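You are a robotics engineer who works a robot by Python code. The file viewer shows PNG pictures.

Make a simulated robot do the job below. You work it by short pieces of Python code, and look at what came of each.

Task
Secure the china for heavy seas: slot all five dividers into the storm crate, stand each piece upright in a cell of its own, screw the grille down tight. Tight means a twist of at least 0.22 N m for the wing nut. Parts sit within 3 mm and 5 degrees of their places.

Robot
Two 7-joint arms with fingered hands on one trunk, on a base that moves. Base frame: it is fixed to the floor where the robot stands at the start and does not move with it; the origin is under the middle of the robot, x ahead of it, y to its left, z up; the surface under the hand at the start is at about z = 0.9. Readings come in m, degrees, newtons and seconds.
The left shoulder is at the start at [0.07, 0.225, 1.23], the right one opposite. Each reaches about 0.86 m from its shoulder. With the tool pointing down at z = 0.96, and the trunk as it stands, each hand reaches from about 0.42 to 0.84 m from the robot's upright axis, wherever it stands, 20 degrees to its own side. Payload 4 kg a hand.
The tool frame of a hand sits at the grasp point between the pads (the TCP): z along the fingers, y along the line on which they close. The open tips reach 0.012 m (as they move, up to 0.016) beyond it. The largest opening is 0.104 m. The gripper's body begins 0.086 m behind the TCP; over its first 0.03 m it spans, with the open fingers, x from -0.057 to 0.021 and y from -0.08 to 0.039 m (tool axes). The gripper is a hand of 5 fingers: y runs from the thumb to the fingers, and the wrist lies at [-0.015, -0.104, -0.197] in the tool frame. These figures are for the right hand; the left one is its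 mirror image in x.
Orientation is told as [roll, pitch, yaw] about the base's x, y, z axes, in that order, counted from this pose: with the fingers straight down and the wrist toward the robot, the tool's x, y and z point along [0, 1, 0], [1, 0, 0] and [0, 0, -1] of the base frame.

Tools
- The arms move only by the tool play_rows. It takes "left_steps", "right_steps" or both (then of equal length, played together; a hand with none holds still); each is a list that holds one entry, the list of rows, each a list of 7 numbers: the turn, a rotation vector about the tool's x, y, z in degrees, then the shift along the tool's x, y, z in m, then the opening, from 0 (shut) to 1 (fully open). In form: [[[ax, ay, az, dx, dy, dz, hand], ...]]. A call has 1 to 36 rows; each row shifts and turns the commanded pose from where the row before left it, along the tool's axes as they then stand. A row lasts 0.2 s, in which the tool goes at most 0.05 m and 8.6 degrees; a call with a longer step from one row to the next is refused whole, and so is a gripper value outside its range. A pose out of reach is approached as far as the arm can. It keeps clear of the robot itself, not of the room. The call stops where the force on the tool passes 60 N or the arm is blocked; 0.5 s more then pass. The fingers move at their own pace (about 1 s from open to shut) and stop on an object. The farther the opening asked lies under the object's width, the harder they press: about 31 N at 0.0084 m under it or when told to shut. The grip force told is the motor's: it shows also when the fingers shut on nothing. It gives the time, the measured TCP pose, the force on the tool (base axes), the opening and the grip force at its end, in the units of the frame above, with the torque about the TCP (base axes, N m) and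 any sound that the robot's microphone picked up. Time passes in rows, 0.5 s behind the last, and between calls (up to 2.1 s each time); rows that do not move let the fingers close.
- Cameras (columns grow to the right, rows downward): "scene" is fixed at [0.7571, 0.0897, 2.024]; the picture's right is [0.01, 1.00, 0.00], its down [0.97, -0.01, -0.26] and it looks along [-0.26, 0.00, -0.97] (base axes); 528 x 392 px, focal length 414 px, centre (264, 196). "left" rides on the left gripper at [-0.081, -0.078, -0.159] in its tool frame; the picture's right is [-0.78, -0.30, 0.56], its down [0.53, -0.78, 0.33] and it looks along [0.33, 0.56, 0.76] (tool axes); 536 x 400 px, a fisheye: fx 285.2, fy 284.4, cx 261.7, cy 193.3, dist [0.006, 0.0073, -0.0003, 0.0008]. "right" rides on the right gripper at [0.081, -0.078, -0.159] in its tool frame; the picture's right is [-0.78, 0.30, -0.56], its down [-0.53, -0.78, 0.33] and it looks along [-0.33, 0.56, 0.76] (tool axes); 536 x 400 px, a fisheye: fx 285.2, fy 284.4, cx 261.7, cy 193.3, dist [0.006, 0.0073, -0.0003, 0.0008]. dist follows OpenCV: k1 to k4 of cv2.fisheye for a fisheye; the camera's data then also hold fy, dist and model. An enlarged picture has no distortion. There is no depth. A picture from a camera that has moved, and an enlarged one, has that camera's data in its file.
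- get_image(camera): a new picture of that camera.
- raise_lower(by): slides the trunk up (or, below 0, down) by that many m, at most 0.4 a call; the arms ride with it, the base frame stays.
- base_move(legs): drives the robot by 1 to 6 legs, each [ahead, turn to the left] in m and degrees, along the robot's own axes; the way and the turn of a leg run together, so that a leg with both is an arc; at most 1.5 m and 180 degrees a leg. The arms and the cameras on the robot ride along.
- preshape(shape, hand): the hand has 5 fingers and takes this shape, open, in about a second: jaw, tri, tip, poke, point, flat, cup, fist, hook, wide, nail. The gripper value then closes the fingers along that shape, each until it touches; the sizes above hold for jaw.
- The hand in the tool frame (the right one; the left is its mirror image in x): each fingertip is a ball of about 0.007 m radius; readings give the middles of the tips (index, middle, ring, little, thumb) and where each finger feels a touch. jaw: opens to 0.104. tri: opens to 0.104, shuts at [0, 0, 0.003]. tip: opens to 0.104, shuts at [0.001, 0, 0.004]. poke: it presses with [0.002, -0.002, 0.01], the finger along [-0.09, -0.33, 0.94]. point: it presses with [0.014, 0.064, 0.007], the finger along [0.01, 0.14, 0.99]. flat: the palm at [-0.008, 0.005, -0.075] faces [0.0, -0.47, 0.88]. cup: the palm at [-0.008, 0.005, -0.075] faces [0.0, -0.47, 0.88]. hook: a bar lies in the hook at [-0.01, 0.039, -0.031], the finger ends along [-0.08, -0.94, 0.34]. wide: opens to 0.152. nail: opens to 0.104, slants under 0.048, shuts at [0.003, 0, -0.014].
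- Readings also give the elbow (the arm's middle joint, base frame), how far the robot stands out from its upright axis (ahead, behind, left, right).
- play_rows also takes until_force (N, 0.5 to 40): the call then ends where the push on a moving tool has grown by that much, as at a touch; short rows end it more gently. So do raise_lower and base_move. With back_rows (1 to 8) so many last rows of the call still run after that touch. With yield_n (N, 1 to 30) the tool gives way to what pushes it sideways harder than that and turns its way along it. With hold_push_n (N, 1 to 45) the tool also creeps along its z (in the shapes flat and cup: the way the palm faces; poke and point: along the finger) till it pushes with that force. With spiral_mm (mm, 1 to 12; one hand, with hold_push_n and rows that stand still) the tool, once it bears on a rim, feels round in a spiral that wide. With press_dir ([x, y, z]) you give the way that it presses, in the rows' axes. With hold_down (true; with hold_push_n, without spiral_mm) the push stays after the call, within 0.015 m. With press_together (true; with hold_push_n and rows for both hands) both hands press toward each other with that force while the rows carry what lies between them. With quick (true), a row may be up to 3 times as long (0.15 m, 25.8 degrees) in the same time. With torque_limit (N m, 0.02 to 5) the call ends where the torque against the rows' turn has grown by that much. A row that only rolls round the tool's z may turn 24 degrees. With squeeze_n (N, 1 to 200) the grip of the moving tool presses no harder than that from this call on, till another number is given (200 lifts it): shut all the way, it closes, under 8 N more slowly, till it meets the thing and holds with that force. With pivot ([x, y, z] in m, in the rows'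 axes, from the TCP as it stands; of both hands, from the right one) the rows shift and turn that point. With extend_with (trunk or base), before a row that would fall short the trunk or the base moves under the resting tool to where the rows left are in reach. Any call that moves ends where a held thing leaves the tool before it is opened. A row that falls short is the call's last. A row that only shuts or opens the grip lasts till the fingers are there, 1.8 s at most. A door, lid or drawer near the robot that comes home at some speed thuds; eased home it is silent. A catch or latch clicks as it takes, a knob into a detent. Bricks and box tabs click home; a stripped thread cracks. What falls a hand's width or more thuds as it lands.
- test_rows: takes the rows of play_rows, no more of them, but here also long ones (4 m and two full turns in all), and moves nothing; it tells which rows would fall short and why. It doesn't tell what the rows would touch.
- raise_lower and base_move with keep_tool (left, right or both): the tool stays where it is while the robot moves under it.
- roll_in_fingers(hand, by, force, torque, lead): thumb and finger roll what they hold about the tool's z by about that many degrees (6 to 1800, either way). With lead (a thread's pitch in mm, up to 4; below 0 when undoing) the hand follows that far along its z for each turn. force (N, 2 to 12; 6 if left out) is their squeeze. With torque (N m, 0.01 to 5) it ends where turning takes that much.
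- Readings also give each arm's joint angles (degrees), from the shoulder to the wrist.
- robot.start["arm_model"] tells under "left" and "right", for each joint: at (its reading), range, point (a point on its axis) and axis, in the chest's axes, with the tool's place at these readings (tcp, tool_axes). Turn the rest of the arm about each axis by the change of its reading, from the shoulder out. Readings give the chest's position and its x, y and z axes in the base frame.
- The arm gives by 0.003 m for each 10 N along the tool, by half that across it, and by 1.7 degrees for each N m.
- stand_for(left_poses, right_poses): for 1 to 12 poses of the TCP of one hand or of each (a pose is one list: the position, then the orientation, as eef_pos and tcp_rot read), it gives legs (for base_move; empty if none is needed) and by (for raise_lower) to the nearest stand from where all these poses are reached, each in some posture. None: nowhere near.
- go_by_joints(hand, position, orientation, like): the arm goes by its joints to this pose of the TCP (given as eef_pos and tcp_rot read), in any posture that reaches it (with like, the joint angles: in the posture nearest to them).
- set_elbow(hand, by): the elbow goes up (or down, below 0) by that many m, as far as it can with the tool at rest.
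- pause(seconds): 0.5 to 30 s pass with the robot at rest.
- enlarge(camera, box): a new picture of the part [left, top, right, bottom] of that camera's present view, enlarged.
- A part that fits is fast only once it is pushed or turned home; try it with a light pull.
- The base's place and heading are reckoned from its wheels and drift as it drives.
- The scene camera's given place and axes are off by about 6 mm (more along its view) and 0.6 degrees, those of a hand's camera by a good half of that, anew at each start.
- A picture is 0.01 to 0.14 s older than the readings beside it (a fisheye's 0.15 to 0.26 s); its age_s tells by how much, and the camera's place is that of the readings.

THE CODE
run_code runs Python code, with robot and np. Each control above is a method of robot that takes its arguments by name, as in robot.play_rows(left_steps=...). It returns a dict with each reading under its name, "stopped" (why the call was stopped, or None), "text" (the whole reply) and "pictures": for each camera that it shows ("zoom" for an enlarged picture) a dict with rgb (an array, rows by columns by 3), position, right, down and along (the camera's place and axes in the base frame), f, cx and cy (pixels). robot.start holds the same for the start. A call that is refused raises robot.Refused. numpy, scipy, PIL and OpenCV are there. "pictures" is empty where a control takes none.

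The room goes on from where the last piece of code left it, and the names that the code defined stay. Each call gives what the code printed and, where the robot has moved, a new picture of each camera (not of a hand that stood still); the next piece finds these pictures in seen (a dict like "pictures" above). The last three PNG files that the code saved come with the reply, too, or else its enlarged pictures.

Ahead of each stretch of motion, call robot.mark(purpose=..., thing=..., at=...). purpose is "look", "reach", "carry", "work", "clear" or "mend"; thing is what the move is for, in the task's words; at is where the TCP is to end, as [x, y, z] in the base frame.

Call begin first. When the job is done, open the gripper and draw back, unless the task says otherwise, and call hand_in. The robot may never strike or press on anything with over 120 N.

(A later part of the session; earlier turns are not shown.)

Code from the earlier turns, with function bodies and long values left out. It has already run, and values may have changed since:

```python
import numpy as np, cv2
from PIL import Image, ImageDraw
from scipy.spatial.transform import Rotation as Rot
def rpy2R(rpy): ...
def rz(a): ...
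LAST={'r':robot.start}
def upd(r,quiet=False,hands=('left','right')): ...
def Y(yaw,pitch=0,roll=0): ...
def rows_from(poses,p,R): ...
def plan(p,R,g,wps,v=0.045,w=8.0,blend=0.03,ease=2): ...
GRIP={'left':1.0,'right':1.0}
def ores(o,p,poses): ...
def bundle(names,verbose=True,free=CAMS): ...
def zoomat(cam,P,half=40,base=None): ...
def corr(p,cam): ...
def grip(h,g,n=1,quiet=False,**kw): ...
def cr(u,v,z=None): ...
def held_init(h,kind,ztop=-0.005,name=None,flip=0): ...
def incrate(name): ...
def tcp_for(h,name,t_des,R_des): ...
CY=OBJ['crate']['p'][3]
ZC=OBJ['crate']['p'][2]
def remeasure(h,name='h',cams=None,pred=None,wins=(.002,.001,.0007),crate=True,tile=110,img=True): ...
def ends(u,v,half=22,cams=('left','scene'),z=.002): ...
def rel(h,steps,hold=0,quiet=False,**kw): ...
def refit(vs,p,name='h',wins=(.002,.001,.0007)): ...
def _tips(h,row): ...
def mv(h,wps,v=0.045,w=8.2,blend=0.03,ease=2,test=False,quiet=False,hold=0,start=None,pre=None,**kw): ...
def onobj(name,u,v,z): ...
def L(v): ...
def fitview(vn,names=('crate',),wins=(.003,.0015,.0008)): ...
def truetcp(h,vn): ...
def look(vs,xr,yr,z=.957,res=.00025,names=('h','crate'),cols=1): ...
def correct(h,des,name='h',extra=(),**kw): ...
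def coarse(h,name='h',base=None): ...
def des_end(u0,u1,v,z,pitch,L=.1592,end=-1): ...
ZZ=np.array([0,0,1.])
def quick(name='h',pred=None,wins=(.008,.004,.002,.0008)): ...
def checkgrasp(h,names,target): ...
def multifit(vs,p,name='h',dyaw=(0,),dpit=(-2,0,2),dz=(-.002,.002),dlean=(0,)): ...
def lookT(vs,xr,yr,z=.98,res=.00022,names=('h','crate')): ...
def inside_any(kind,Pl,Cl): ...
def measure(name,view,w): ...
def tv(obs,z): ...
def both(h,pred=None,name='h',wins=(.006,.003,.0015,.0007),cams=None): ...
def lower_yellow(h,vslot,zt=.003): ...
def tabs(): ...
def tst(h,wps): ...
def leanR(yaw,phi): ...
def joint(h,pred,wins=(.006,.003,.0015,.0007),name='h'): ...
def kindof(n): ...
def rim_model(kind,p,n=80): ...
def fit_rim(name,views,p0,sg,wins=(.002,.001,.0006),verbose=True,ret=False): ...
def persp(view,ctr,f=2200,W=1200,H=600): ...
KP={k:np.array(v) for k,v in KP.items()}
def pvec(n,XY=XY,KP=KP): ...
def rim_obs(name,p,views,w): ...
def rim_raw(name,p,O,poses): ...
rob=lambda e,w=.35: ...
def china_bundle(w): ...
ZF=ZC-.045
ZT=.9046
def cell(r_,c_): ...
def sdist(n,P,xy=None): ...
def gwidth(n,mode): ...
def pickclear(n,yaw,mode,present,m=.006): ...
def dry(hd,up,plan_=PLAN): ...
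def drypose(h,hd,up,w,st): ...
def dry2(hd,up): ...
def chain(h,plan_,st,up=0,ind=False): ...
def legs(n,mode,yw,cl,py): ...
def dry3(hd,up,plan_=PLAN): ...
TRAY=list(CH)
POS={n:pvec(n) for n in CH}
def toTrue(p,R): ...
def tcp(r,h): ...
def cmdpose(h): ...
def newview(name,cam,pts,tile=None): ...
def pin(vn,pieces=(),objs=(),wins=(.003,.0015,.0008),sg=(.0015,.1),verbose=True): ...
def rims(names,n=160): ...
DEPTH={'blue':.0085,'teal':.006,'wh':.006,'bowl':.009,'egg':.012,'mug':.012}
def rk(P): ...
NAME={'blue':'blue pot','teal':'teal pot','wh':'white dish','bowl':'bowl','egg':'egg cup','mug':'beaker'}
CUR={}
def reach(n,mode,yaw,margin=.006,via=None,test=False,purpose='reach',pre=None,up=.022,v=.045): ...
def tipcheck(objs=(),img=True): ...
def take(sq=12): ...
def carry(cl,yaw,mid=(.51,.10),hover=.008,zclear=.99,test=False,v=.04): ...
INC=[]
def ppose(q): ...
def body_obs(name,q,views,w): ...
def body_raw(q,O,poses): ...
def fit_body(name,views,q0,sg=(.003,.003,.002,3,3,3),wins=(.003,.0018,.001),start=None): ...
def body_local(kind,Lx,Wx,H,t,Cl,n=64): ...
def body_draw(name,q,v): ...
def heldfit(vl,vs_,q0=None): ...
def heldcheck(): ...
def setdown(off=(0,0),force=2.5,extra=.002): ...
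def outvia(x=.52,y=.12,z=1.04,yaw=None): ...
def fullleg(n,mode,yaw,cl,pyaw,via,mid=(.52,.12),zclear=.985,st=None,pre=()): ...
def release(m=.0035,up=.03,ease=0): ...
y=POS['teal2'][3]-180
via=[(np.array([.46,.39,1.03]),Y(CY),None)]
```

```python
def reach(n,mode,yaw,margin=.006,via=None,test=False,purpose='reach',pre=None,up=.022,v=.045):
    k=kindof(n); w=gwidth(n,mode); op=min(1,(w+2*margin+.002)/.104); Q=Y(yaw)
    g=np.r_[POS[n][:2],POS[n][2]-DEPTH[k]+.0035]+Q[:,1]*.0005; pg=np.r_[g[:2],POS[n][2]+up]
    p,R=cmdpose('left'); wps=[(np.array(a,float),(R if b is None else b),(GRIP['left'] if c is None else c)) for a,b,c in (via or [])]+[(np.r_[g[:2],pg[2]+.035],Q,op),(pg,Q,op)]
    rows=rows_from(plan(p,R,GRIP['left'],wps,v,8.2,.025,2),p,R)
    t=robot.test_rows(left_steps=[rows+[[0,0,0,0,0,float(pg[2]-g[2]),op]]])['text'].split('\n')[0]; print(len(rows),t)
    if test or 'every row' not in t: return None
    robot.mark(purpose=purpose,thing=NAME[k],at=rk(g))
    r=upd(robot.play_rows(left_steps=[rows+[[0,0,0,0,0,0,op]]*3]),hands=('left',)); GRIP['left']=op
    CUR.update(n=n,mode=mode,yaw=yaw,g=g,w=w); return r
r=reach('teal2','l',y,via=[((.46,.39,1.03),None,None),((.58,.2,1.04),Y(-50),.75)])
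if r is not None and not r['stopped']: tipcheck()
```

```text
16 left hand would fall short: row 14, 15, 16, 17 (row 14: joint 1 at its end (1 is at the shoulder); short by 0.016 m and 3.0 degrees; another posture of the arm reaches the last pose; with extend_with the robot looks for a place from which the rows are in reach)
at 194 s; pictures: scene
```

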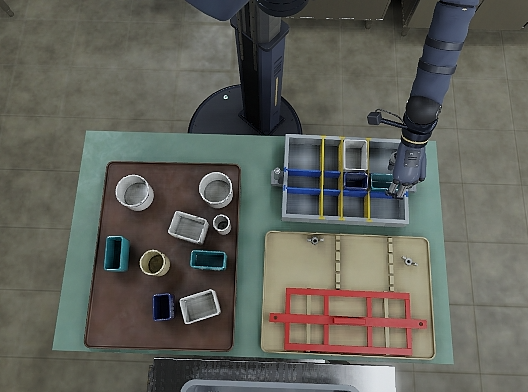

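```python
def fineleg(n,mode,yaw,cl,pyaw,via,mid=(.52,.12),zclear=.99,st=None,quiet=False):
    k=kindof(n); H=KP[k][0]-ZT; below=H-DEPTH[k]+.0035; zc=zclear+below; Q=Y(yaw); g=np.r_[POS[n][:2],POS[n][2]-DEPTH[k]+.0035]; c=cell(*cl)
    p,R=st or cmdpose('left'); pg=np.r_[g[:2],POS[n][2]+.022]
    wps=[(np.array(a,float),(R if b is None else b),.5) for a,b,_ in via]+[(pg+.035*ZZ,Q,.5),(pg,Q,.5)]
    A=plan(p,R,.5,wps,.045,8.2,.025,2)+[(g,Q,.5)]; Q2=Y(pyaw); wps=[(np.r_[g[:2],zc+.004],Q,.5)]
    if mid is not None:
        mid=np.array(mid); d1=np.linalg.norm(g[:2]-mid); d2=np.linalg.norm(c[:2]-mid); wps+=[(np.r_[mid,zc+.004],Y(yaw+(pyaw-yaw)*min(1,1.1*d1/(d1+d2))),.5)]
    wps+=[(np.r_[c[:2],zc+.002],Q2,.5),(np.r_[c[:2],ZC+.008+below],Q2,.5)]
    B=plan(g,Q,.5,wps,.04,7.5,.022,2)+[(np.r_[c[:2],ZF+below],Q2,.5)]
    while len(A)+len(B)>36: B=B[1:-1:2]+B[-1:] if len(B)>8 else B; A=A if len(A)+len(B)<=36 else A[1:-1:2]+A[-1:]
    t=robot.test_rows(left_steps=[rows_from(A+B,p,R)])['text'].split('\n')[0]
    if not quiet: print(n,cl,round(pyaw),len(A),len(B),'|',t[:130])
    return 'every row' in t
for py in (CY,CY-180):
  for v2 in ([],[((.58,.2,1.04),Y(-50),None)],[((.52,.2,1.04),Y(-50),None)],[((.55,.25,1.04),Y(-20),None)],[((.50,.15,1.04),Y(-70),None)],[((.62,.25,1.04),Y(-70),None)]):
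    print([a[0] for a in v2],end=' '); fineleg('teal2','l',y,(1,2),py,[((.46,.39,1.03),None,None)]+v2)
```

```text
[] teal2 (1, 2) -4 16 19 | left hand would fall short: row 34, 35 (row 34: joint 2, 3 at its end (1 is at the shoulder); short by 0.013 m and 0.0 degrees; an
[(0.58, 0.2, 1.04)] teal2 (1, 2) -4 17 19 | every row is in reach
[(0.52, 0.2, 1.04)] teal2 (1, 2) -4 17 19 | left hand would fall short: row 25, 26, 27, 28, 29, 30, 31, 32, 33, 34, 35, 36 (row 25: joint 7 at its end (1 is at the shoulder);
[(0.55, 0.25, 1.04)] teal2 (1, 2) -4 18 10 | every row is in reach
[(0.5, 0.15, 1.04)] teal2 (1, 2) -4 19 10 | every row is in reach
[(0.62, 0.25, 1.04)] teal2 (1, 2) -4 20 10 | left hand would fall short: row 24, 25, 26, 27, 28, 29, 30 (row 24: joint 3, 7 at its end (1 is at the shoulder); short by 0.009 m
[] teal2 (1, 2) -184 16 19 | every row is in reach
[(0.58, 0.2, 1.04)] teal2 (1, 2) -184 17 19 | every row is in reach
[(0.52, 0.2, 1.04)] teal2 (1, 2) -184 17 19 | every row is in reach
[(0.55, 0.25, 1.04)] teal2 (1, 2) -184 18 10 | every row is in reach
[(0.5, 0.15, 1.04)] teal2 (1, 2) -184 19 10 | every row is in reach
[(0.62, 0.25, 1.04)] teal2 (1, 2) -184 20 10 | every row is in reach
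at 194 s; pictures: scene
```

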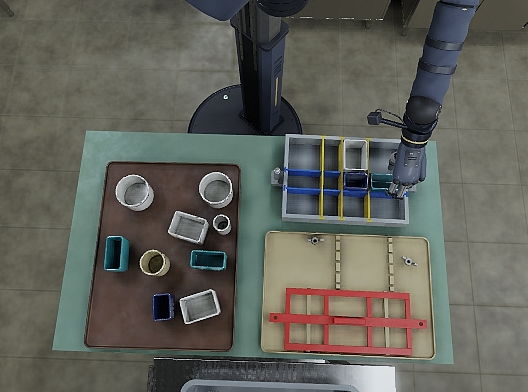

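```python
for v2 in ([((.55,.25,1.04),Y(-20),None)],[((.50,.15,1.04),Y(-70),None)],[]):
    r=reach('teal2','l',y,via=[((.46,.39,1.03),None,None)]+v2)
    if r is not None: break
if r is not None and not r['stopped']: tipcheck(); print(r['left_joint angles'])
```

```text
17 every row is in reach
left pos [ 0.6428 -0.0601  0.9863] rot [-0.2, 0.1, -94.1] F [-0.4, 0.1, 0.0] M [-0.01, 0.02, -0.02] w 0.0963 g 0.2
t 198.1 stopped None
L56 shift mm [-1.09  1.1  -0.3 ] deg [-0.05 -0.02 -0.17] n 397 med 0.06
rim points found {'bowl1': 60, 'egg': 81, 'mug': 56, 'teal2': 79, 'blue2': 1, 'wh1': 80, 'wh3': 35}
gap fingers 7.0 thumb 6.8 | sideways -2.0 | tips over rim [20.  19.  19.8] rot [ -0.2   0.  -94.3]
to go [  2.   -0.  -24.6]
[68.9, 65.7, -103.8, 77.2, 131.7, -33.5, -70.8]
at 198 s; pictures: scene, left, a.png
```

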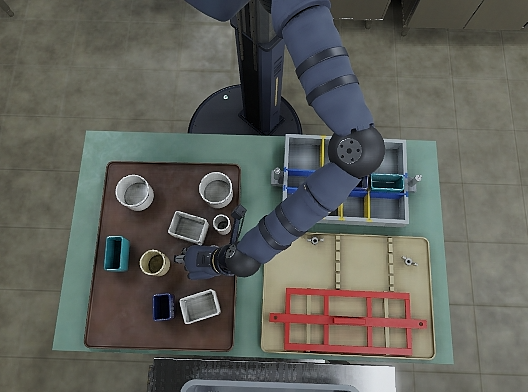

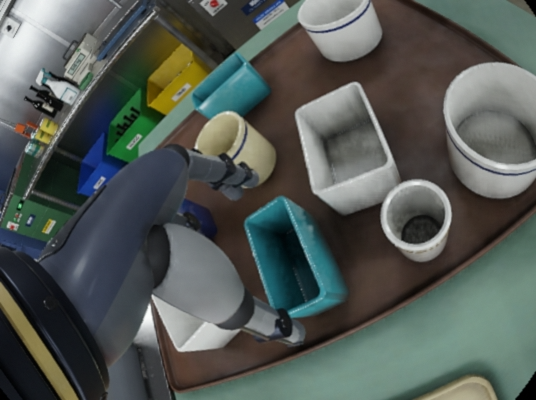

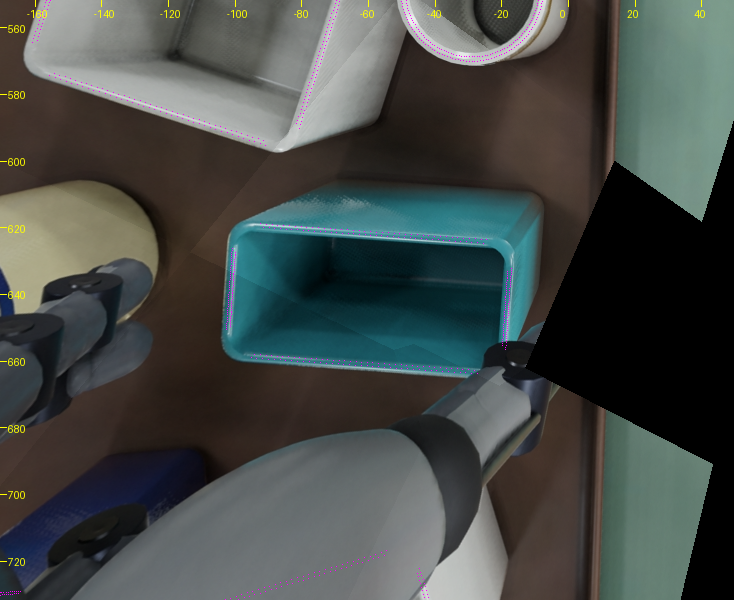

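```python
r=take()
for py in (CY,CY-180): carry((1,2),py,mid=(.52,.12),test=True)
```

```text
left pos [ 0.6456 -0.0604  0.9626] rot [-0.3, 0.1, -94.1] F [-0.2, 0.4, 0.2] M [0.01, 0.02, 0.02] w 0.0963 g 0.0
t 199.6 stopped None
left pos [ 0.6461 -0.0605  0.9627] rot [-0.2, 0.1, -94.0] F [-0.5, 0.6, 0.5] M [-0.02, 0.01, 0.0] w 0.0878 g 12.6
t 200.7 stopped None
tips [[-0.0091, 0.0493, 0.0036], [0.0083, 0.0485, 0.0041], [0.0, -0.0519, 0.0028]] touch [None, [0.0081, 0.0427, 0.0035], None, None, [0.0003, -0.0445, -0.0025]]
18 every row is in reach
18 every row is in reach
at 201 s; pictures: scene, left
```

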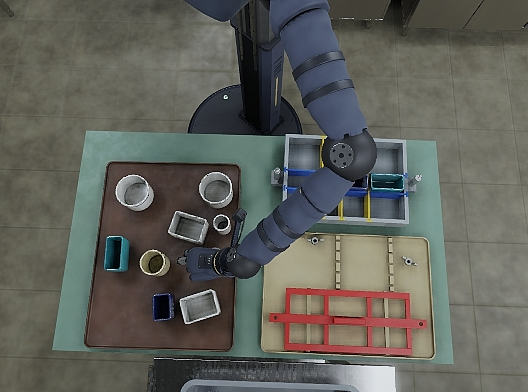

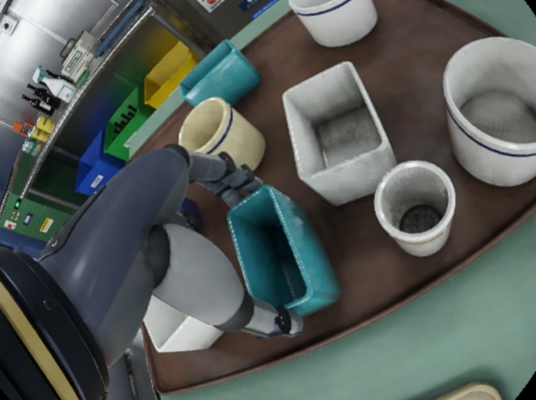

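```python
r=carry((1,2),CY,mid=(.52,.12))
if r is not None and not r['stopped']: heldcheck(); print(r['left_joint angles'])
```

```text
18 every row is in reach
left pos [0.3625 0.2732 1.0214] rot [0.2, 0.4, -4.0] F [0.0, 0.5, -1.7] M [0.03, -0.02, 0.06] w 0.0868 g 11.8
t 207.5 stopped None
touch [[-0.0086, 0.0431, 0.0034], [0.0086, 0.0437, 0.0043], None, None, [0.0002, -0.0445, 0.0007]]
L57 shift mm [ 0.98  0.38 -0.18] deg [-0.05 -0.05 -0.07] n 213 med 0.10
inliers [31, 45, 55, 25] | tcp-cell [ 0.4 -0.4 66.8] | top-cell [-0.1 -1.4 67.8] | bottom-cell [-1.1 -1.3  8.3] | yaw err -0.05 tilt [0.23 0.97]
[53.3, 119.3, -146.9, 137.1, -47.5, -51.7, 141.3]
at 207 s; pictures: scene, left, a.png
```

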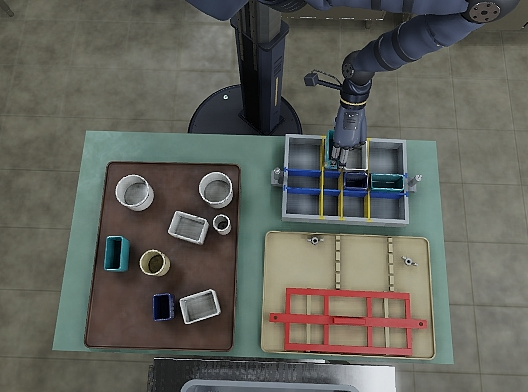

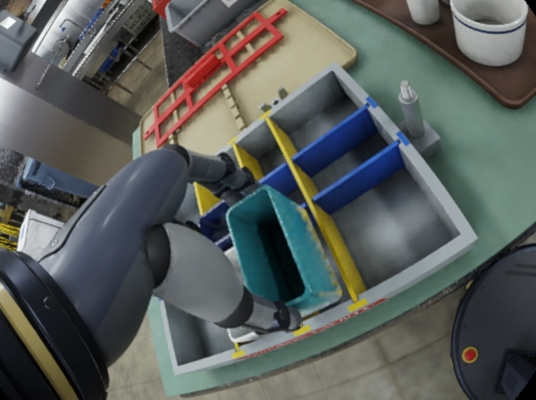

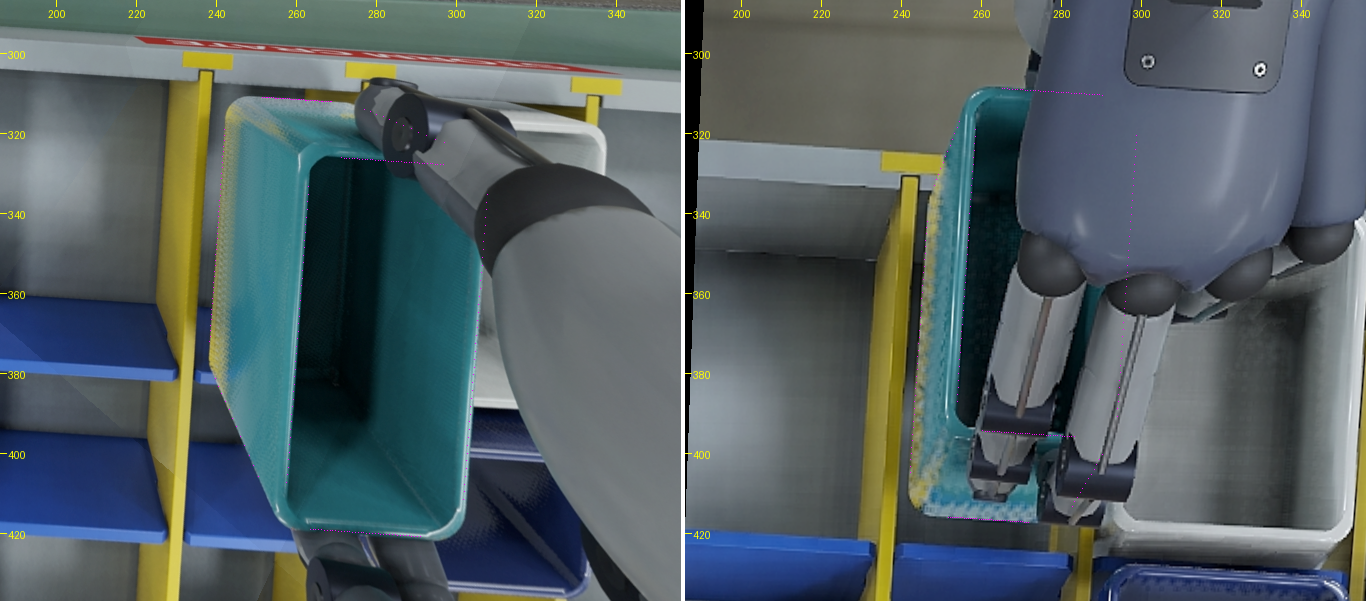

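```python
def setdown(off=(0,0),force=3,extra=.002,test=False):
    q=CUR['q']; t,Rq=ppose(q); c=cell(*CUR['cl'])+rz(CY)@[off[0],off[1],0]; H=CUR['H']; p,R=cmdpose('left')
    D=rz(-CUR['yerr'])@Rot.from_rotvec(-np.radians([q[4],q[5],0])*(np.hypot(q[4],q[5])>1.2)).as_matrix()
    mid=(t+CUR['bot'])/2; gp=t+[0,0,-.005]
    newmid=gp+D@(mid-gp); dxy=np.r_[(c-newmid)[:2],0]; dz=(CUR['bot'][2]-ZF)+extra
    Q=D@R; P1=p+dxy-.002*ZZ
    poses=plan(p,R,0,[(P1,Q,0)],v=.003,w=1.5,ease=0); z=.002
    while z<dz-1e-6:
        z=min(dz,z+(.005 if dz-z>.011 else .002)); poses.append((p+dxy-z*ZZ,Q,0))
    rows=rows_from(poses,p,R)+[[0]*7]*3
    t=robot.test_rows(left_steps=[rows])['text'].split('\n')[0]; print(len(rows),t)
    if test or 'every row' not in t: return None
    r=upd(robot.play_rows(left_steps=[rows],until_force=force),hands=('left',))
    print('went down %.1f of %.1f mm'%((p[2]-tcp(r,'left')[0][2])*1000,(dz-extra)*1000),r['left_touch'],r['left_width'],'meanF',r.get('left_mean force'))
    Image.fromarray(np.array(zoomat('left',np.array(r['left_eef_pos']),100)['rgb']).astype(np.uint8)).save('a.png'); return r
r=setdown()
```

```text
18 every row is in reach
left pos [0.363  0.2739 0.967 ] rot [0.2, 0.1, -3.9] F [0.3, -0.4, -0.3] M [0.01, -0.09, 0.04] w 0.0864 g 12.7
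t 211.2 stopped None
went down 54.1 of 53.3 mm [[-0.0088, 0.0433, 0.0019], [0.0088, 0.0437, 0.0037], None, None, [0.0005, -0.0449, 0.0012]] 0.0864 meanF [0.77, 0.46, 0.72]
at 211 s; pictures: scene, left, a.png
```

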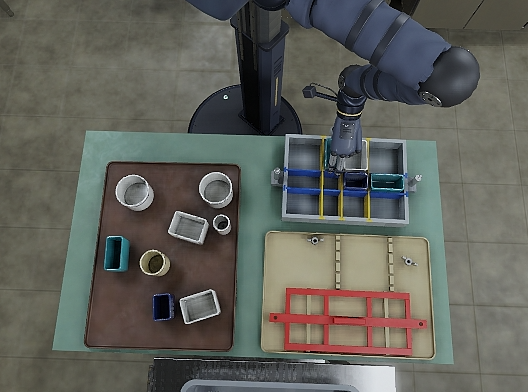

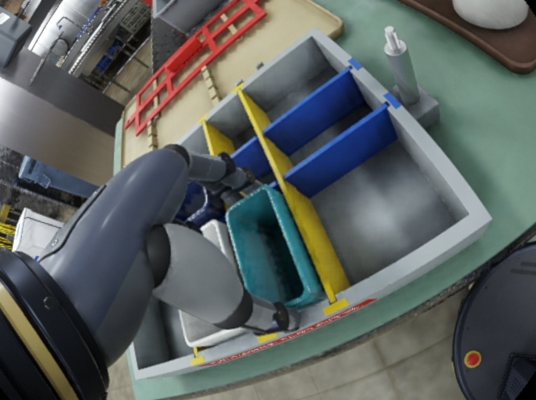

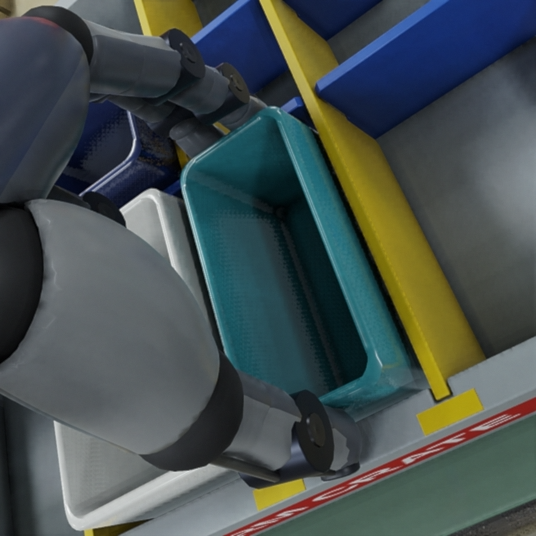

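```python
r=release(); print(r['left_joint angles'])
y=POS['blue2'][3]; print(POS['blue2'],gwidth('blue2','l'),pickclear('blue2',y,'l',TRAY),pickclear('blue2',y-90,'n',TRAY))
p0=cmdpose('left')[0]
for v2 in ([],[((.55,.15,1.04),None,None)],[((.6,.1,1.04),None,None)]):
    print([a[0] for a in v2],end=' '); fineleg('blue2','l',y,(3,2),CY,[(p0+[.02,-.01,.035],None,None)]+v2,mid=(.58,.14))
```

```text
left pos [0.364  0.2757 0.9975] rot [-0.1, 0.0, -3.9] F [0.2, -0.7, -0.1] M [0.01, -0.01, -0.01] w 0.0964 g 0.1
t 213.8 stopped None
[26.1, 101.4, -130.0, 132.9, -48.4, -67.0, 156.9]
[ 0.7571 -0.1708  0.9682  4.9536  0.0626  0.0425  0.0031] 0.06260613591370512 (np.float64(26.6), 'mug', 'thumb') (np.float64(-0.1), 'wh3', 'thumb')
[] blue2 (3, 2) -4 18 10 | every row is in reach
[(0.55, 0.15, 1.04)] blue2 (3, 2) -4 18 10 | every row is in reach
[(0.6, 0.1, 1.04)] blue2 (3, 2) -4 18 10 | every row is in reach
at 214 s; pictures: scene, left
```

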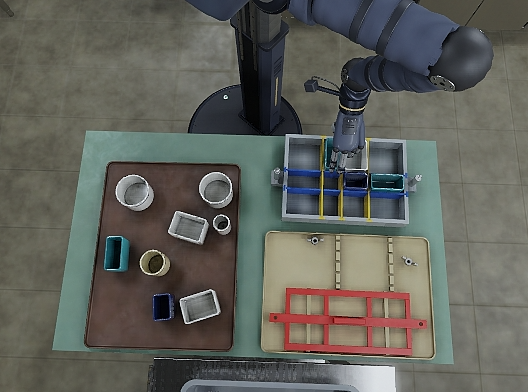

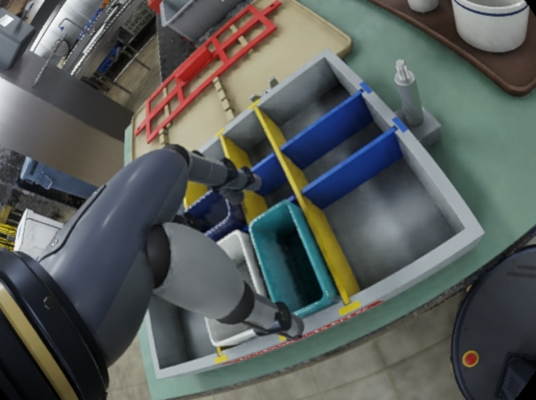

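```python
r=reach('blue2','l',y,via=[(p0+[.02,-.01,.045],None,None),((.58,.08,1.06),None,None)])
if r is not None and not r['stopped']: tipcheck(); print(r['left_joint angles'])
```

```text
17 every row is in reach
left pos [ 0.7607 -0.1687  0.9897] rot [0.2, 0.0, 4.7] F [0.5, -0.8, -0.4] M [0.0, -0.01, -0.01] w 0.0781 g 0.0
t 217.9 stopped None
L58 shift mm [-0.51  0.2  -0.14] deg [ 0.02  0.03 -0.06] n 222 med 0.06
rim points found {'mug': 74, 'teal3': 37, 'blue2': 65, 'wh3': 25}
gap fingers 8.7 thumb 6.0 | sideways 0.7 | tips over rim [18.  18.7 18.7] rot [0.2 0.  4.6]
to go [ -1.3  -0.8 -27. ]
[56.2, 35.3, -68.4, 57.3, 29.0, -65.0, 79.3]
at 218 s; pictures: scene, left, a.png
```

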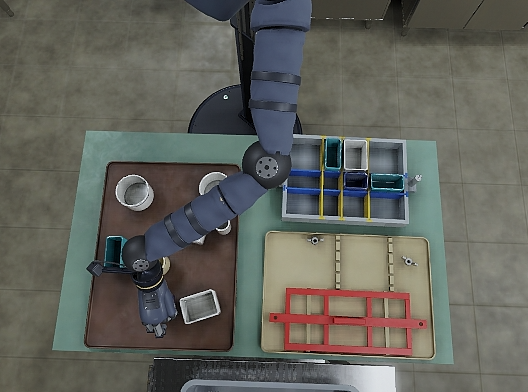

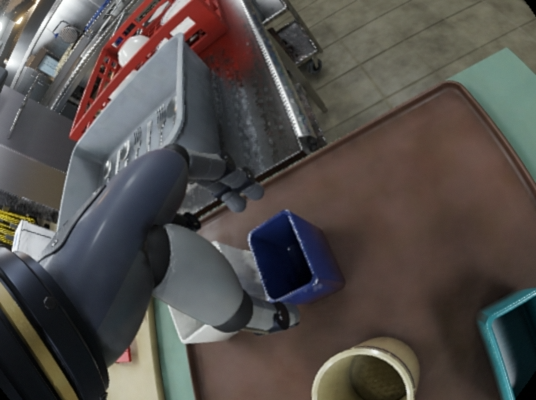

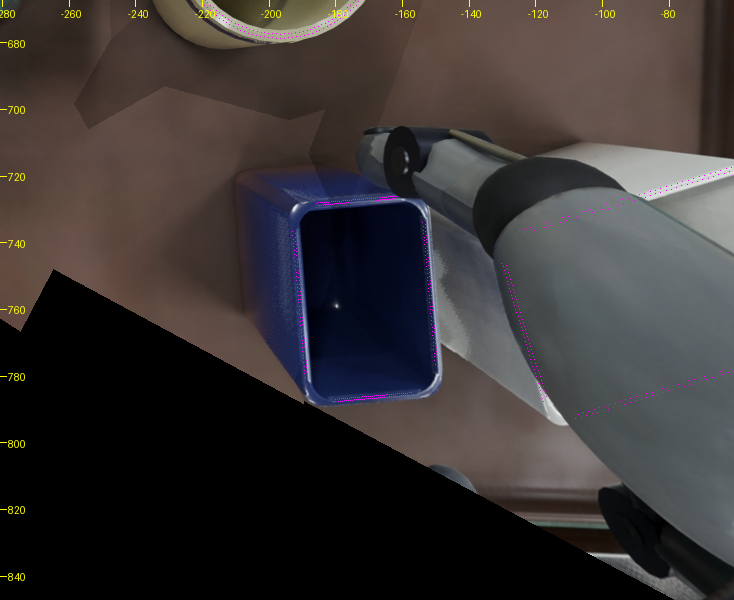

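```python
CUR['d'][2]+=.0007
r=take()
if not r['stopped'] and sum(t is not None for t in r['left_touch'])>=2 and abs(r['left_width']-CUR['w'])<.006:
    r=carry((3,2),CY,mid=(.58,.12))
    if r is not None and not r['stopped']: heldcheck(); print(r['left_joint angles'])
```

```text
left pos [ 0.7593 -0.1702  0.9634] rot [0.2, 0.0, 4.7] F [-0.6, -0.3, 0.1] M [0.02, 0.01, -0.01] w 0.0781 g 0.1
t 219.6 stopped None
left pos [ 0.759  -0.1704  0.9633] rot [0.2, 0.0, 4.7] F [-0.8, -1.4, 0.2] M [0.03, -0.03, -0.01] w 0.0591 g 11.6
t 220.9 stopped None
tips [[-0.0085, 0.0351, 0.0035], [0.009, 0.0347, 0.0032], [-0.0002, -0.038, 0.003]] touch [[-0.009, 0.0296, 0.0045], [0.009, 0.0301, 0.0038], None, None, [0.0005, -0.0338, 0.003]]
18 every row is in reach
left pos [0.4982 0.2666 1.0211] rot [0.2, 0.2, -3.8] F [0.0, 0.3, -1.9] M [0.02, -0.02, -0.01] w 0.0564 g 12.5
t 225.2 stopped None
touch [[-0.0088, 0.03, 0.0041], [0.0092, 0.0308, 0.0046], None, None, [0.0002, -0.0335, 0.0031]]
L59 shift mm [ 0.85  0.25 -0.17] deg [ 0.05 -0.03 -0.03] n 160 med 0.10
inliers [29, 47, 48, 24] | tcp-cell [ 0.   2.1 66.6] | top-cell [-1.4  3.1 71.5] | bottom-cell [-2.2  1.9  7.9] | yaw err 0.31 tilt [-1.05  0.75]
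[36.8, 113.5, -109.7, 126.5, -23.1, -37.2, 138.0]
at 225 s; pictures: scene, left, a.png
```

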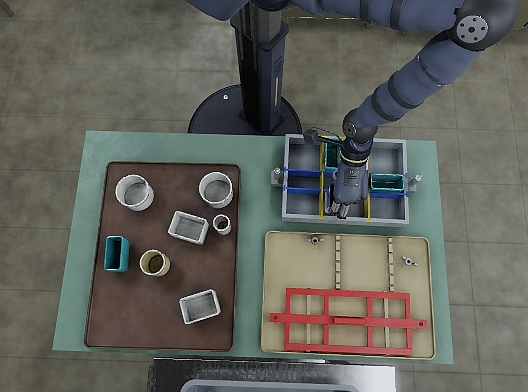

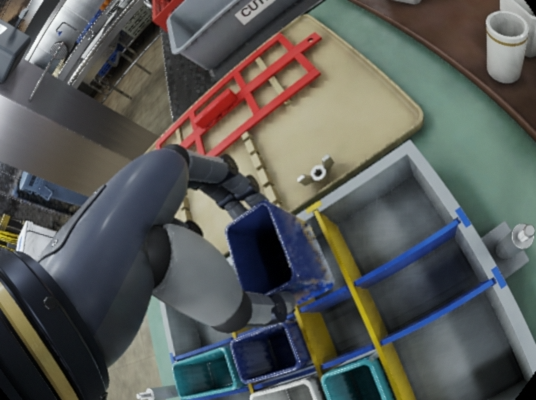

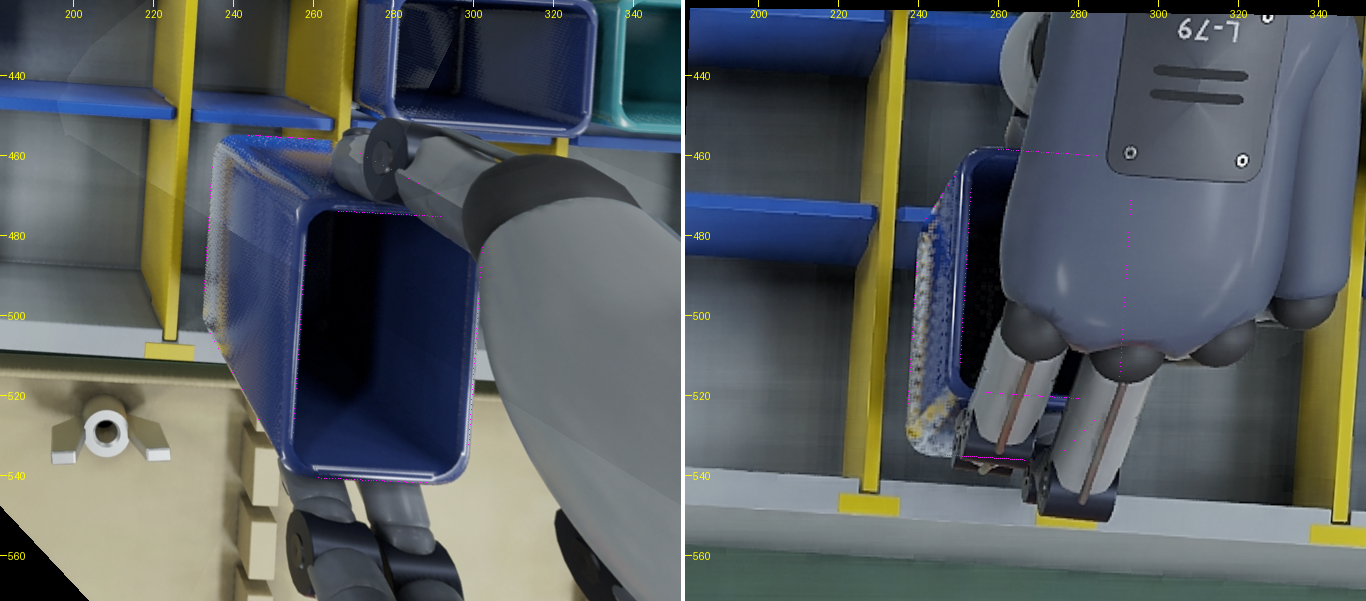

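```python
r=setdown()
```

```text
18 every row is in reach
left pos [0.5015 0.2637 0.9678] rot [0.9, -0.6, -3.8] F [-0.5, -0.5, 1.0] M [-0.02, 0.03, 0.01] w 0.056 g 11.9
t 229.0 stopped stopped in row 16 (left hand): the force on the tool changed by as much as was asked; the commanded pose now lies on the row's line, as far along as the tool got
went down 54.1 of 52.9 mm [[-0.0085, 0.0295, 0.0035], [0.0086, 0.0307, 0.0037], None, None, [-0.0001, -0.0328, 0.0035]] 0.056 meanF None
at 229 s; pictures: scene, left, a.png
```

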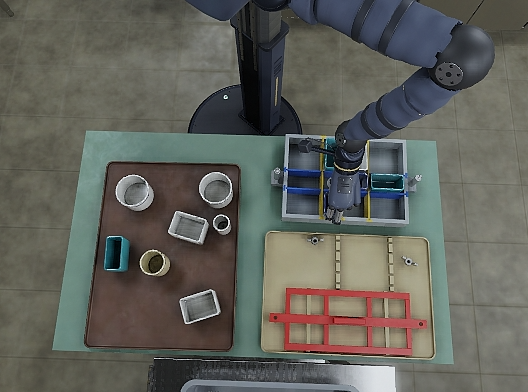

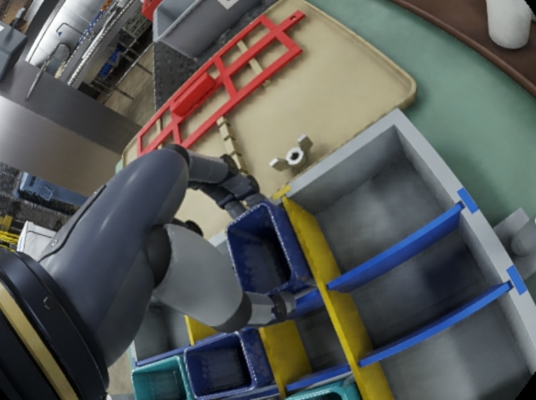

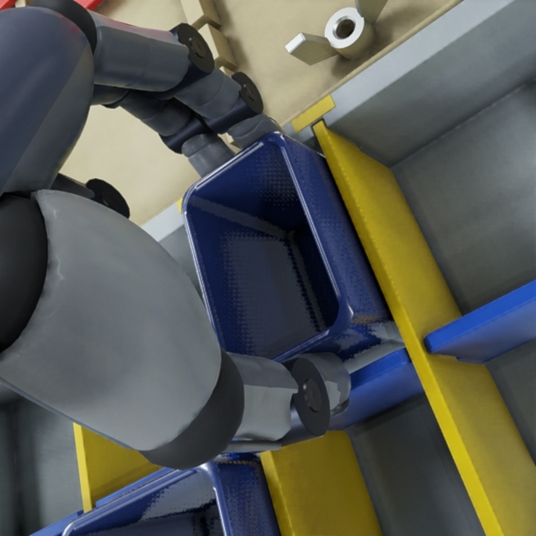

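```python
r=release(); print(r['left_joint angles'])
y=POS['wh1'][3]-90; print(POS['wh1'],gwidth('wh1','n'),pickclear('wh1',y,'n',TRAY))
p0=cmdpose('left')[0]
for v2 in ([],[((.54,.1,1.05),None,None)],[((.6,.1,1.05),None,None)]):
    print([a[0] for a in v2],end=' '); fineleg('wh1','n',y,(3,1),CY,[(p0+[.01,-.02,.045],None,None)]+v2,mid=(.53,.08))
```

```text
left pos [0.5014 0.2633 0.9986] rot [0.9, -0.6, -3.7] F [0.1, 0.5, -0.2] M [0.0, 0.0, -0.03] w 0.0686 g 0.1
t 230.8 stopped None
[37.3, 108.3, -111.8, 124.1, -24.0, -41.4, 139.3]
[ 0.556  -0.1151  0.9639 72.1942  0.0871  0.0631  0.0035] 0.0630753761230369 (np.float64(28.9), 'bowl1', 'thumb')
[] wh1 (3, 1) -4 13 14 | every row is in reach
[(0.54, 0.1, 1.05)] wh1 (3, 1) -4 13 14 | every row is in reach
[(0.6, 0.1, 1.05)] wh1 (3, 1) -4 14 14 | every row is in reach
at 231 s; pictures: scene, left
```

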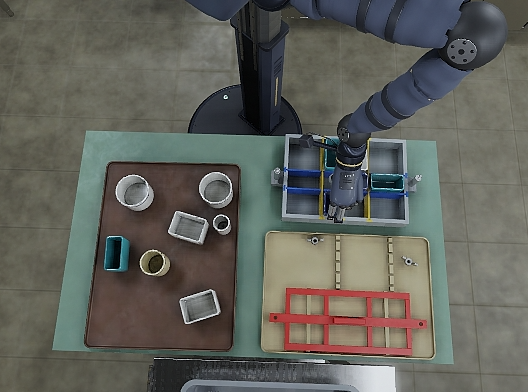

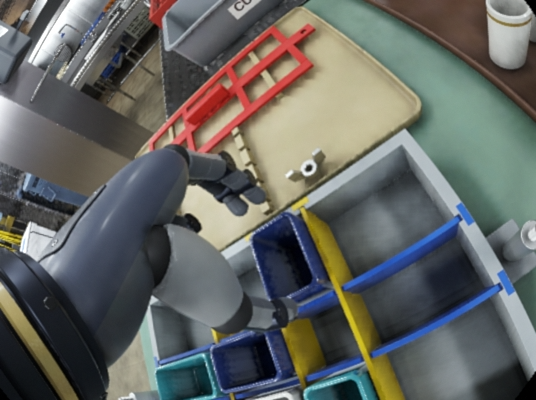

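```python
r=reach('wh1','n',y,via=[(p0+[.01,-.02,.04],None,None),((.535,.08,1.045),None,None)])
if r is not None and not r['stopped']: tipcheck(); print(r['left_joint angles'])
```

```text
12 every row is in reach
left pos [ 0.5577 -0.1134  0.985 ] rot [0.0, 0.3, -18.0] F [1.0, 1.0, 0.5] M [0.01, 0.0, 0.01] w 0.076 g 0.1
t 233.9 stopped None
L60 shift mm [ 0.81  0.21 -0.74] deg [ 0.05 -0.   -0.07] n 358 med 0.07
rim points found {'bowl1': 32, 'bowl2': 48, 'egg': 51, 'mug': 78, 'teal3': 80, 'wh1': 64}
gap fingers 8.0 thumb 5.7 | sideways 0.7 | tips over rim [17.3 16.7 17.8] rot [  0.    0.3 -18.1]
to go [ -1.3  -0.4 -22.4]
[46.2, 57.7, -80.7, 110.5, 19.0, -70.2, 92.9]
at 234 s; pictures: scene, left, a.png
```

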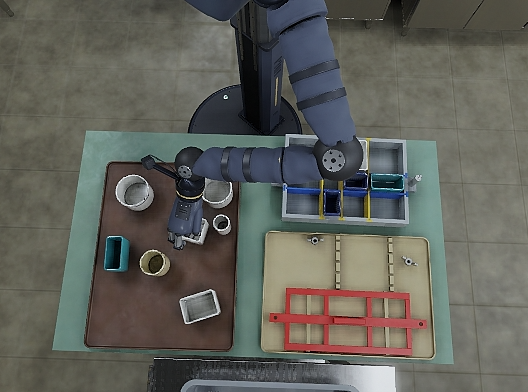

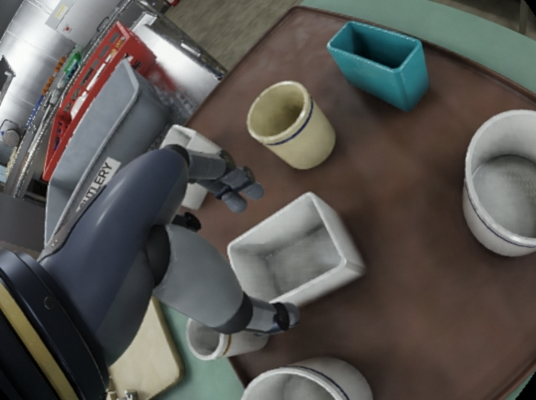

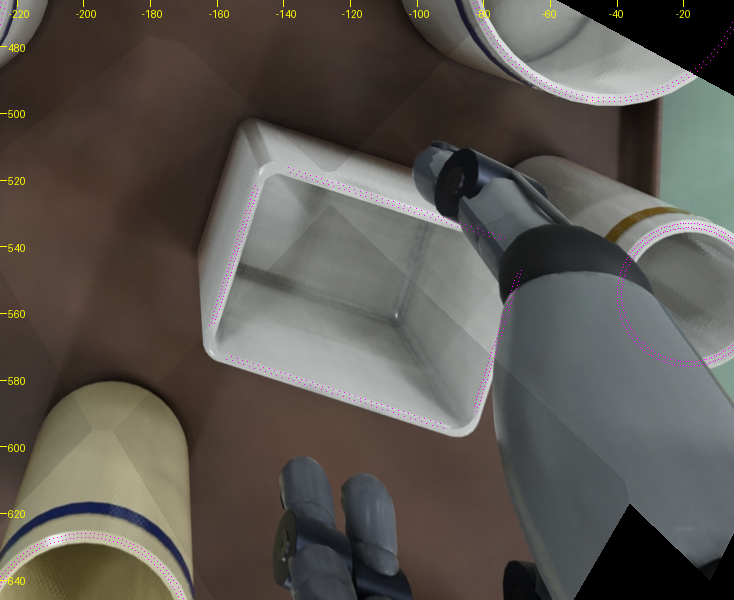

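```python
def go(cl,yaw,mid,**kw):
    r=take()
    if not r['stopped'] and sum(t is not None for t in r['left_touch'])>=2 and abs(r['left_width']-CUR['w'])<.007:
        r=carry(cl,yaw,mid=mid,**kw)
        if r is not None and not r['stopped']: heldcheck(); print(r['left_joint angles'])
    return r
r=go((3,1),CY,(.53,.06))
```

```text
left pos [ 0.5571 -0.114   0.9622] rot [0.0, 0.2, -18.0] F [-0.1, 0.4, -0.9] M [0.01, 0.02, 0.02] w 0.076 g 0.1
t 235.3 stopped None
left pos [ 0.5567 -0.1139  0.9622] rot [0.0, 0.3, -18.0] F [-0.6, 0.1, 0.3] M [0.02, 0.02, -0.03] w 0.0582 g 12.1
t 236.8 stopped None
tips [[-0.0086, 0.0355, 0.0042], [0.0093, 0.0345, 0.0037], [-0.0001, -0.0382, 0.0032]] touch [[-0.009, 0.0309, 0.0033], [0.0093, 0.0307, 0.0041], None, None, [0.0, -0.0319, 0.0034]]
13 every row is in reach
left pos [0.4949 0.1911 1.0196] rot [0.1, 0.2, -3.8] F [-1.0, 0.2, -2.3] M [-0.02, -0.03, 0.01] w 0.0574 g 11.8
t 240.1 stopped None
touch [[-0.008, 0.0309, 0.0047], [0.0085, 0.0309, 0.0039], None, None, [0.0, -0.0323, 0.0033]]
L61 shift mm [ 1.82  0.34 -0.29] deg [-0.03 -0.03 -0.01] n 81 med 0.10
inliers [25, 51, 55, 37] | tcp-cell [ 2.6  0.5 64.9] | top-cell [ 1.1  0.7 66.2] | bottom-cell [1.4 0.4 6.8] | yaw err 0.26 tilt [-0.37 -0.24]
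[34.9, 105.3, -101.4, 133.0, -9.3, -50.2, 127.9]
at 240 s; pictures: scene, left, a.png
```

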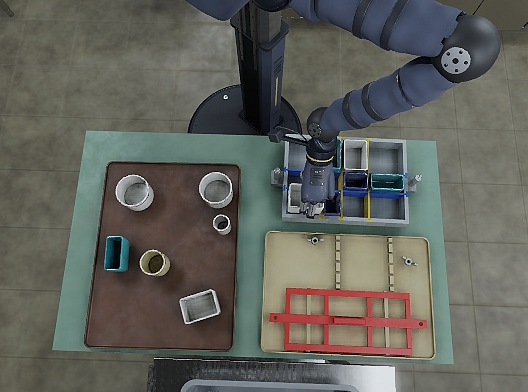

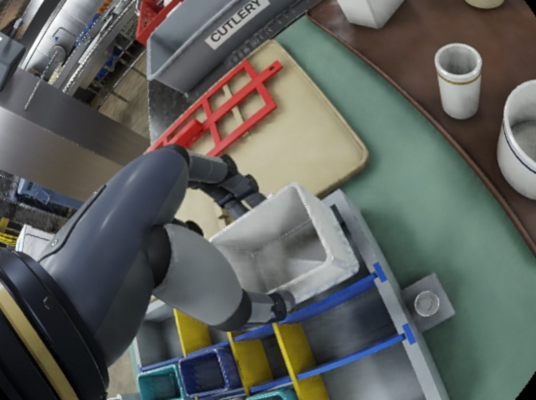

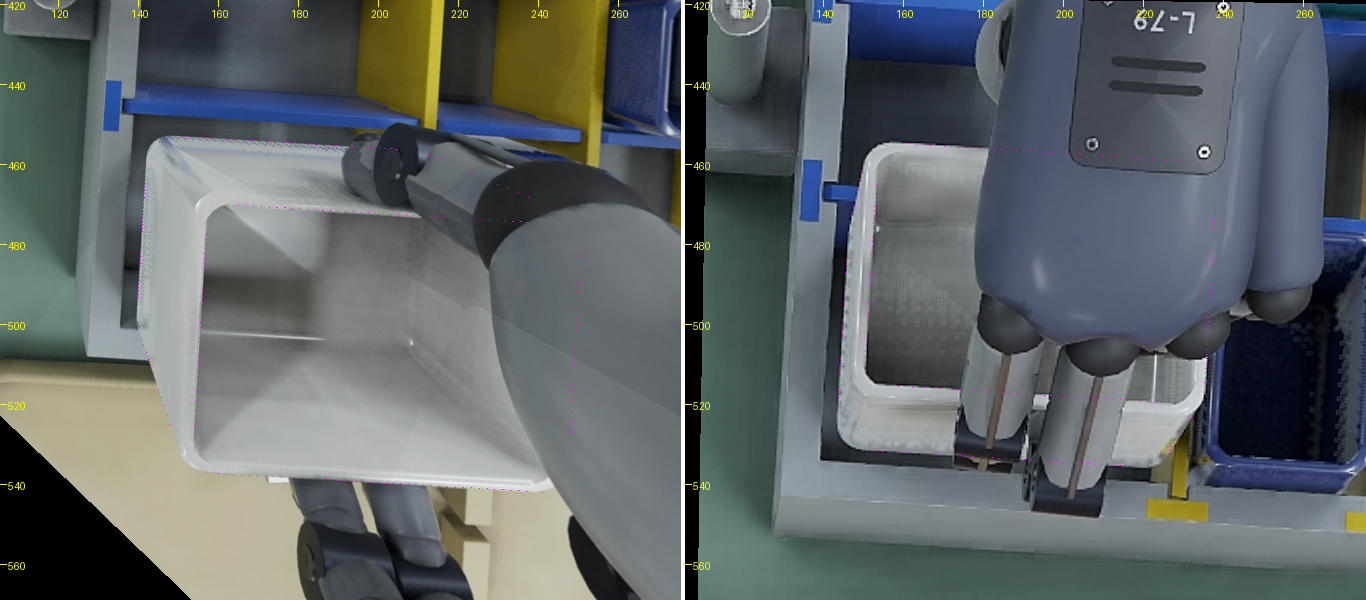

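```python
r=setdown()
```

```text
17 every row is in reach
left pos [0.4934 0.1906 0.9672] rot [0.1, 0.3, -3.8] F [-0.1, 0.3, -0.4] M [0.02, 0.0, 0.03] w 0.0575 g 11.8
t 243.7 stopped None
went down 53.3 of 51.8 mm [[-0.0077, 0.0312, 0.004], [0.0094, 0.0316, 0.0039], None, None, [0.0004, -0.0318, 0.0027]] 0.0575 meanF [-0.06, 0.18, -0.47]
at 244 s; pictures: scene, left, a.png
```

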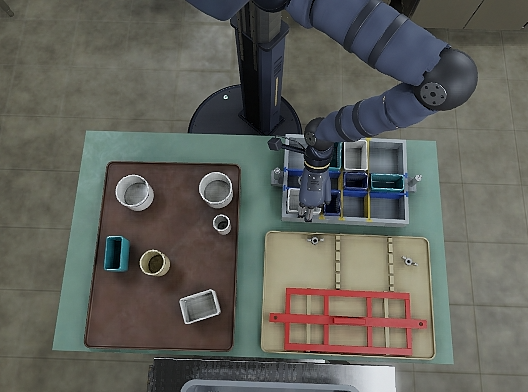

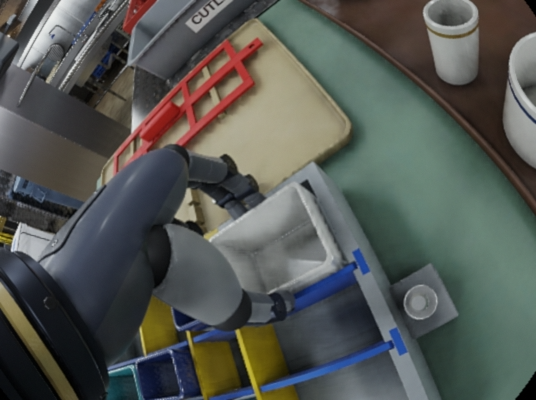

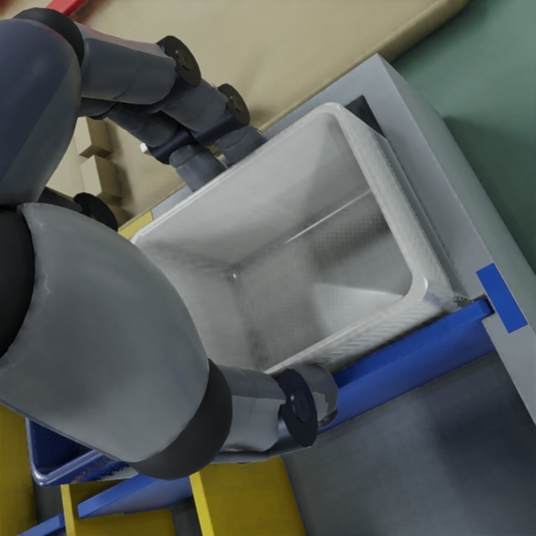

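```python
r=release(); print(r['left_joint angles'],r['left_fingertips'])
z=robot.enlarge(camera='left',box=[150,110,310,270])['pictures']['zoom']; Image.fromarray(np.array(z['rgb']).astype(np.uint8)).resize((900,900),Image.LANCZOS).save('a.png'); ZF_=z; print({k:v for k,v in z.items() if k!='rgb'}, np.array(z['rgb']).shape)
```

```text
left pos [0.4936 0.1925 0.9969] rot [0.2, 0.2, -3.8] F [0.7, -0.1, 0.7] M [0.01, 0.04, 0.03] w 0.0717 g 0.1
t 245.6 stopped None
[33.7, 101.1, -103.2, 130.0, -12.7, -51.8, 131.4] [[-0.0085, 0.0418, 0.0034], [0.0097, 0.0427, 0.0031], [0.0251, -0.007, -0.0561], [0.0364, -0.0075, -0.0631], [0.0004, -0.0433, 0.002]]
{'position': array([0.4086, 0.1164, 1.1542]), 'right': array([-0.3488, -0.7526, -0.5586]), 'down': array([-0.7404,  0.5867, -0.328 ]), 'along': array([ 0.5747,  0.2991, -0.7617]), 'f': 879.3, 'cx': 377.3, 'cy': 279.5, 'age_s': 0.173} (536, 536, 3)
at 246 s; pictures: scene, left, a.png
```

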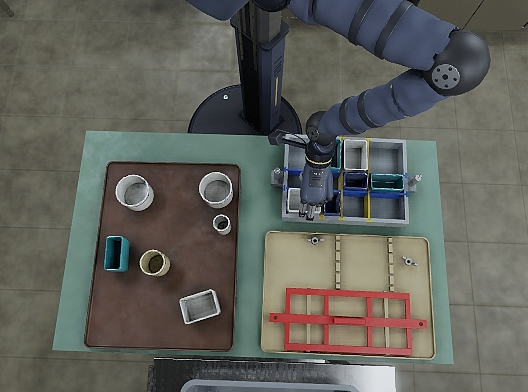

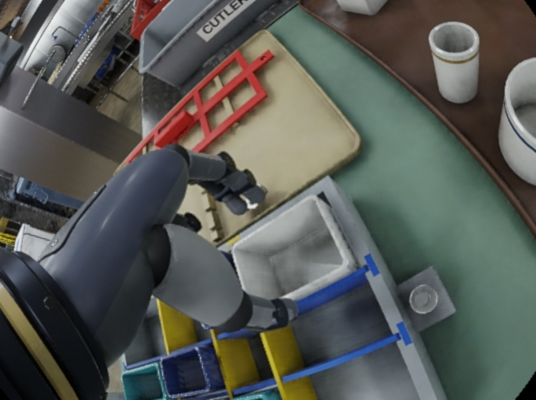

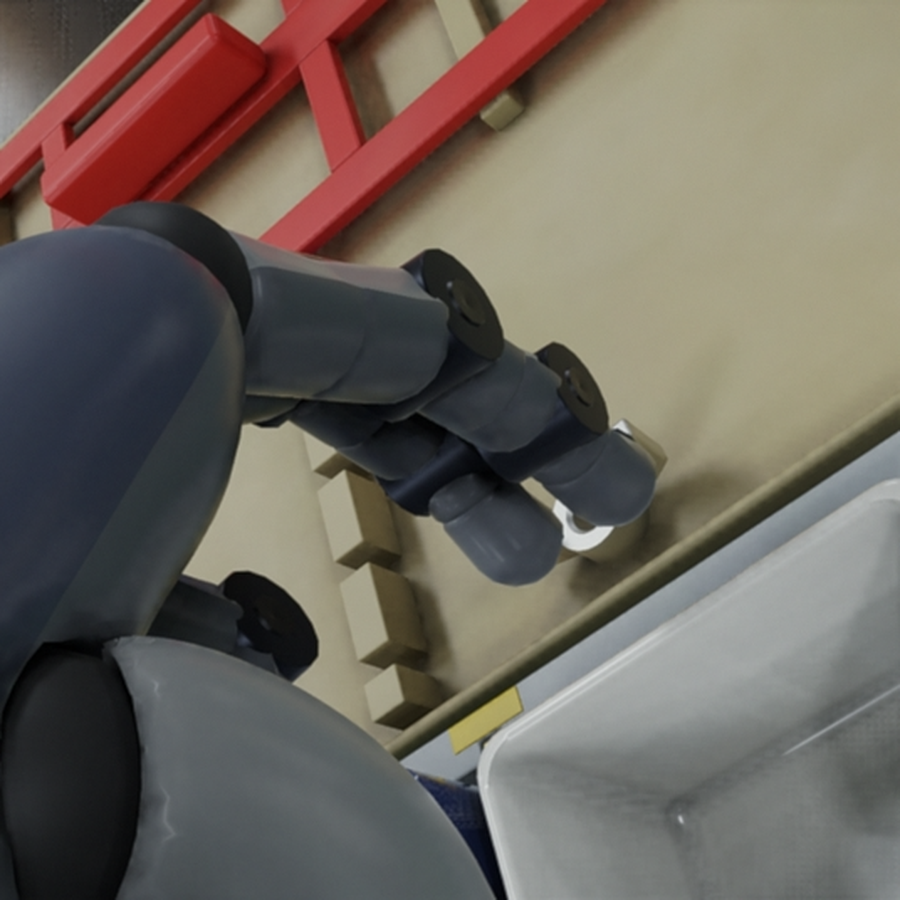

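```python
p=np.array(r['left_eef_pos']); R=rpy2R(r['left_tcp_rot']) if 'rpy2R' in globals() else None
print(R)
z=ZF_; C=np.array(z['position']); 
for nm,(u,v),x in (('tip',(612,483),-.0085),('DIP',(576,386),-.0165),('PIP',(461,303),-.0175),('DIPtop',(560,344),-.0165),('PIPtop',(432,249),-.0175)):
    u,v=u*536/900,v*536/900; d=np.array(z['along'])+np.array(z['right'])*(u-z['cx'])/z['f']+np.array(z['down'])*(v-z['cy'])/z['f']
    c=(C-p)@R; d=d@R; t=(x-c[0])/d[0]; print(nm,((c+t*d)*1000).round(1))
```

```text
[[ 0.0663  0.9978 -0.0033]
 [ 0.9978 -0.0663  0.0037]
 [ 0.0035 -0.0035 -1.    ]]
tip [-8.5 34.3 -0.8]
DIP [-16.5  37.9 -18.1]
PIP [-17.5  38.  -42.5]
DIPtop [-16.5  45.3 -18.3]
PIPtop [-17.5  45.4 -45.2]
at 246 s; pictures: none, as the robot has not moved
```

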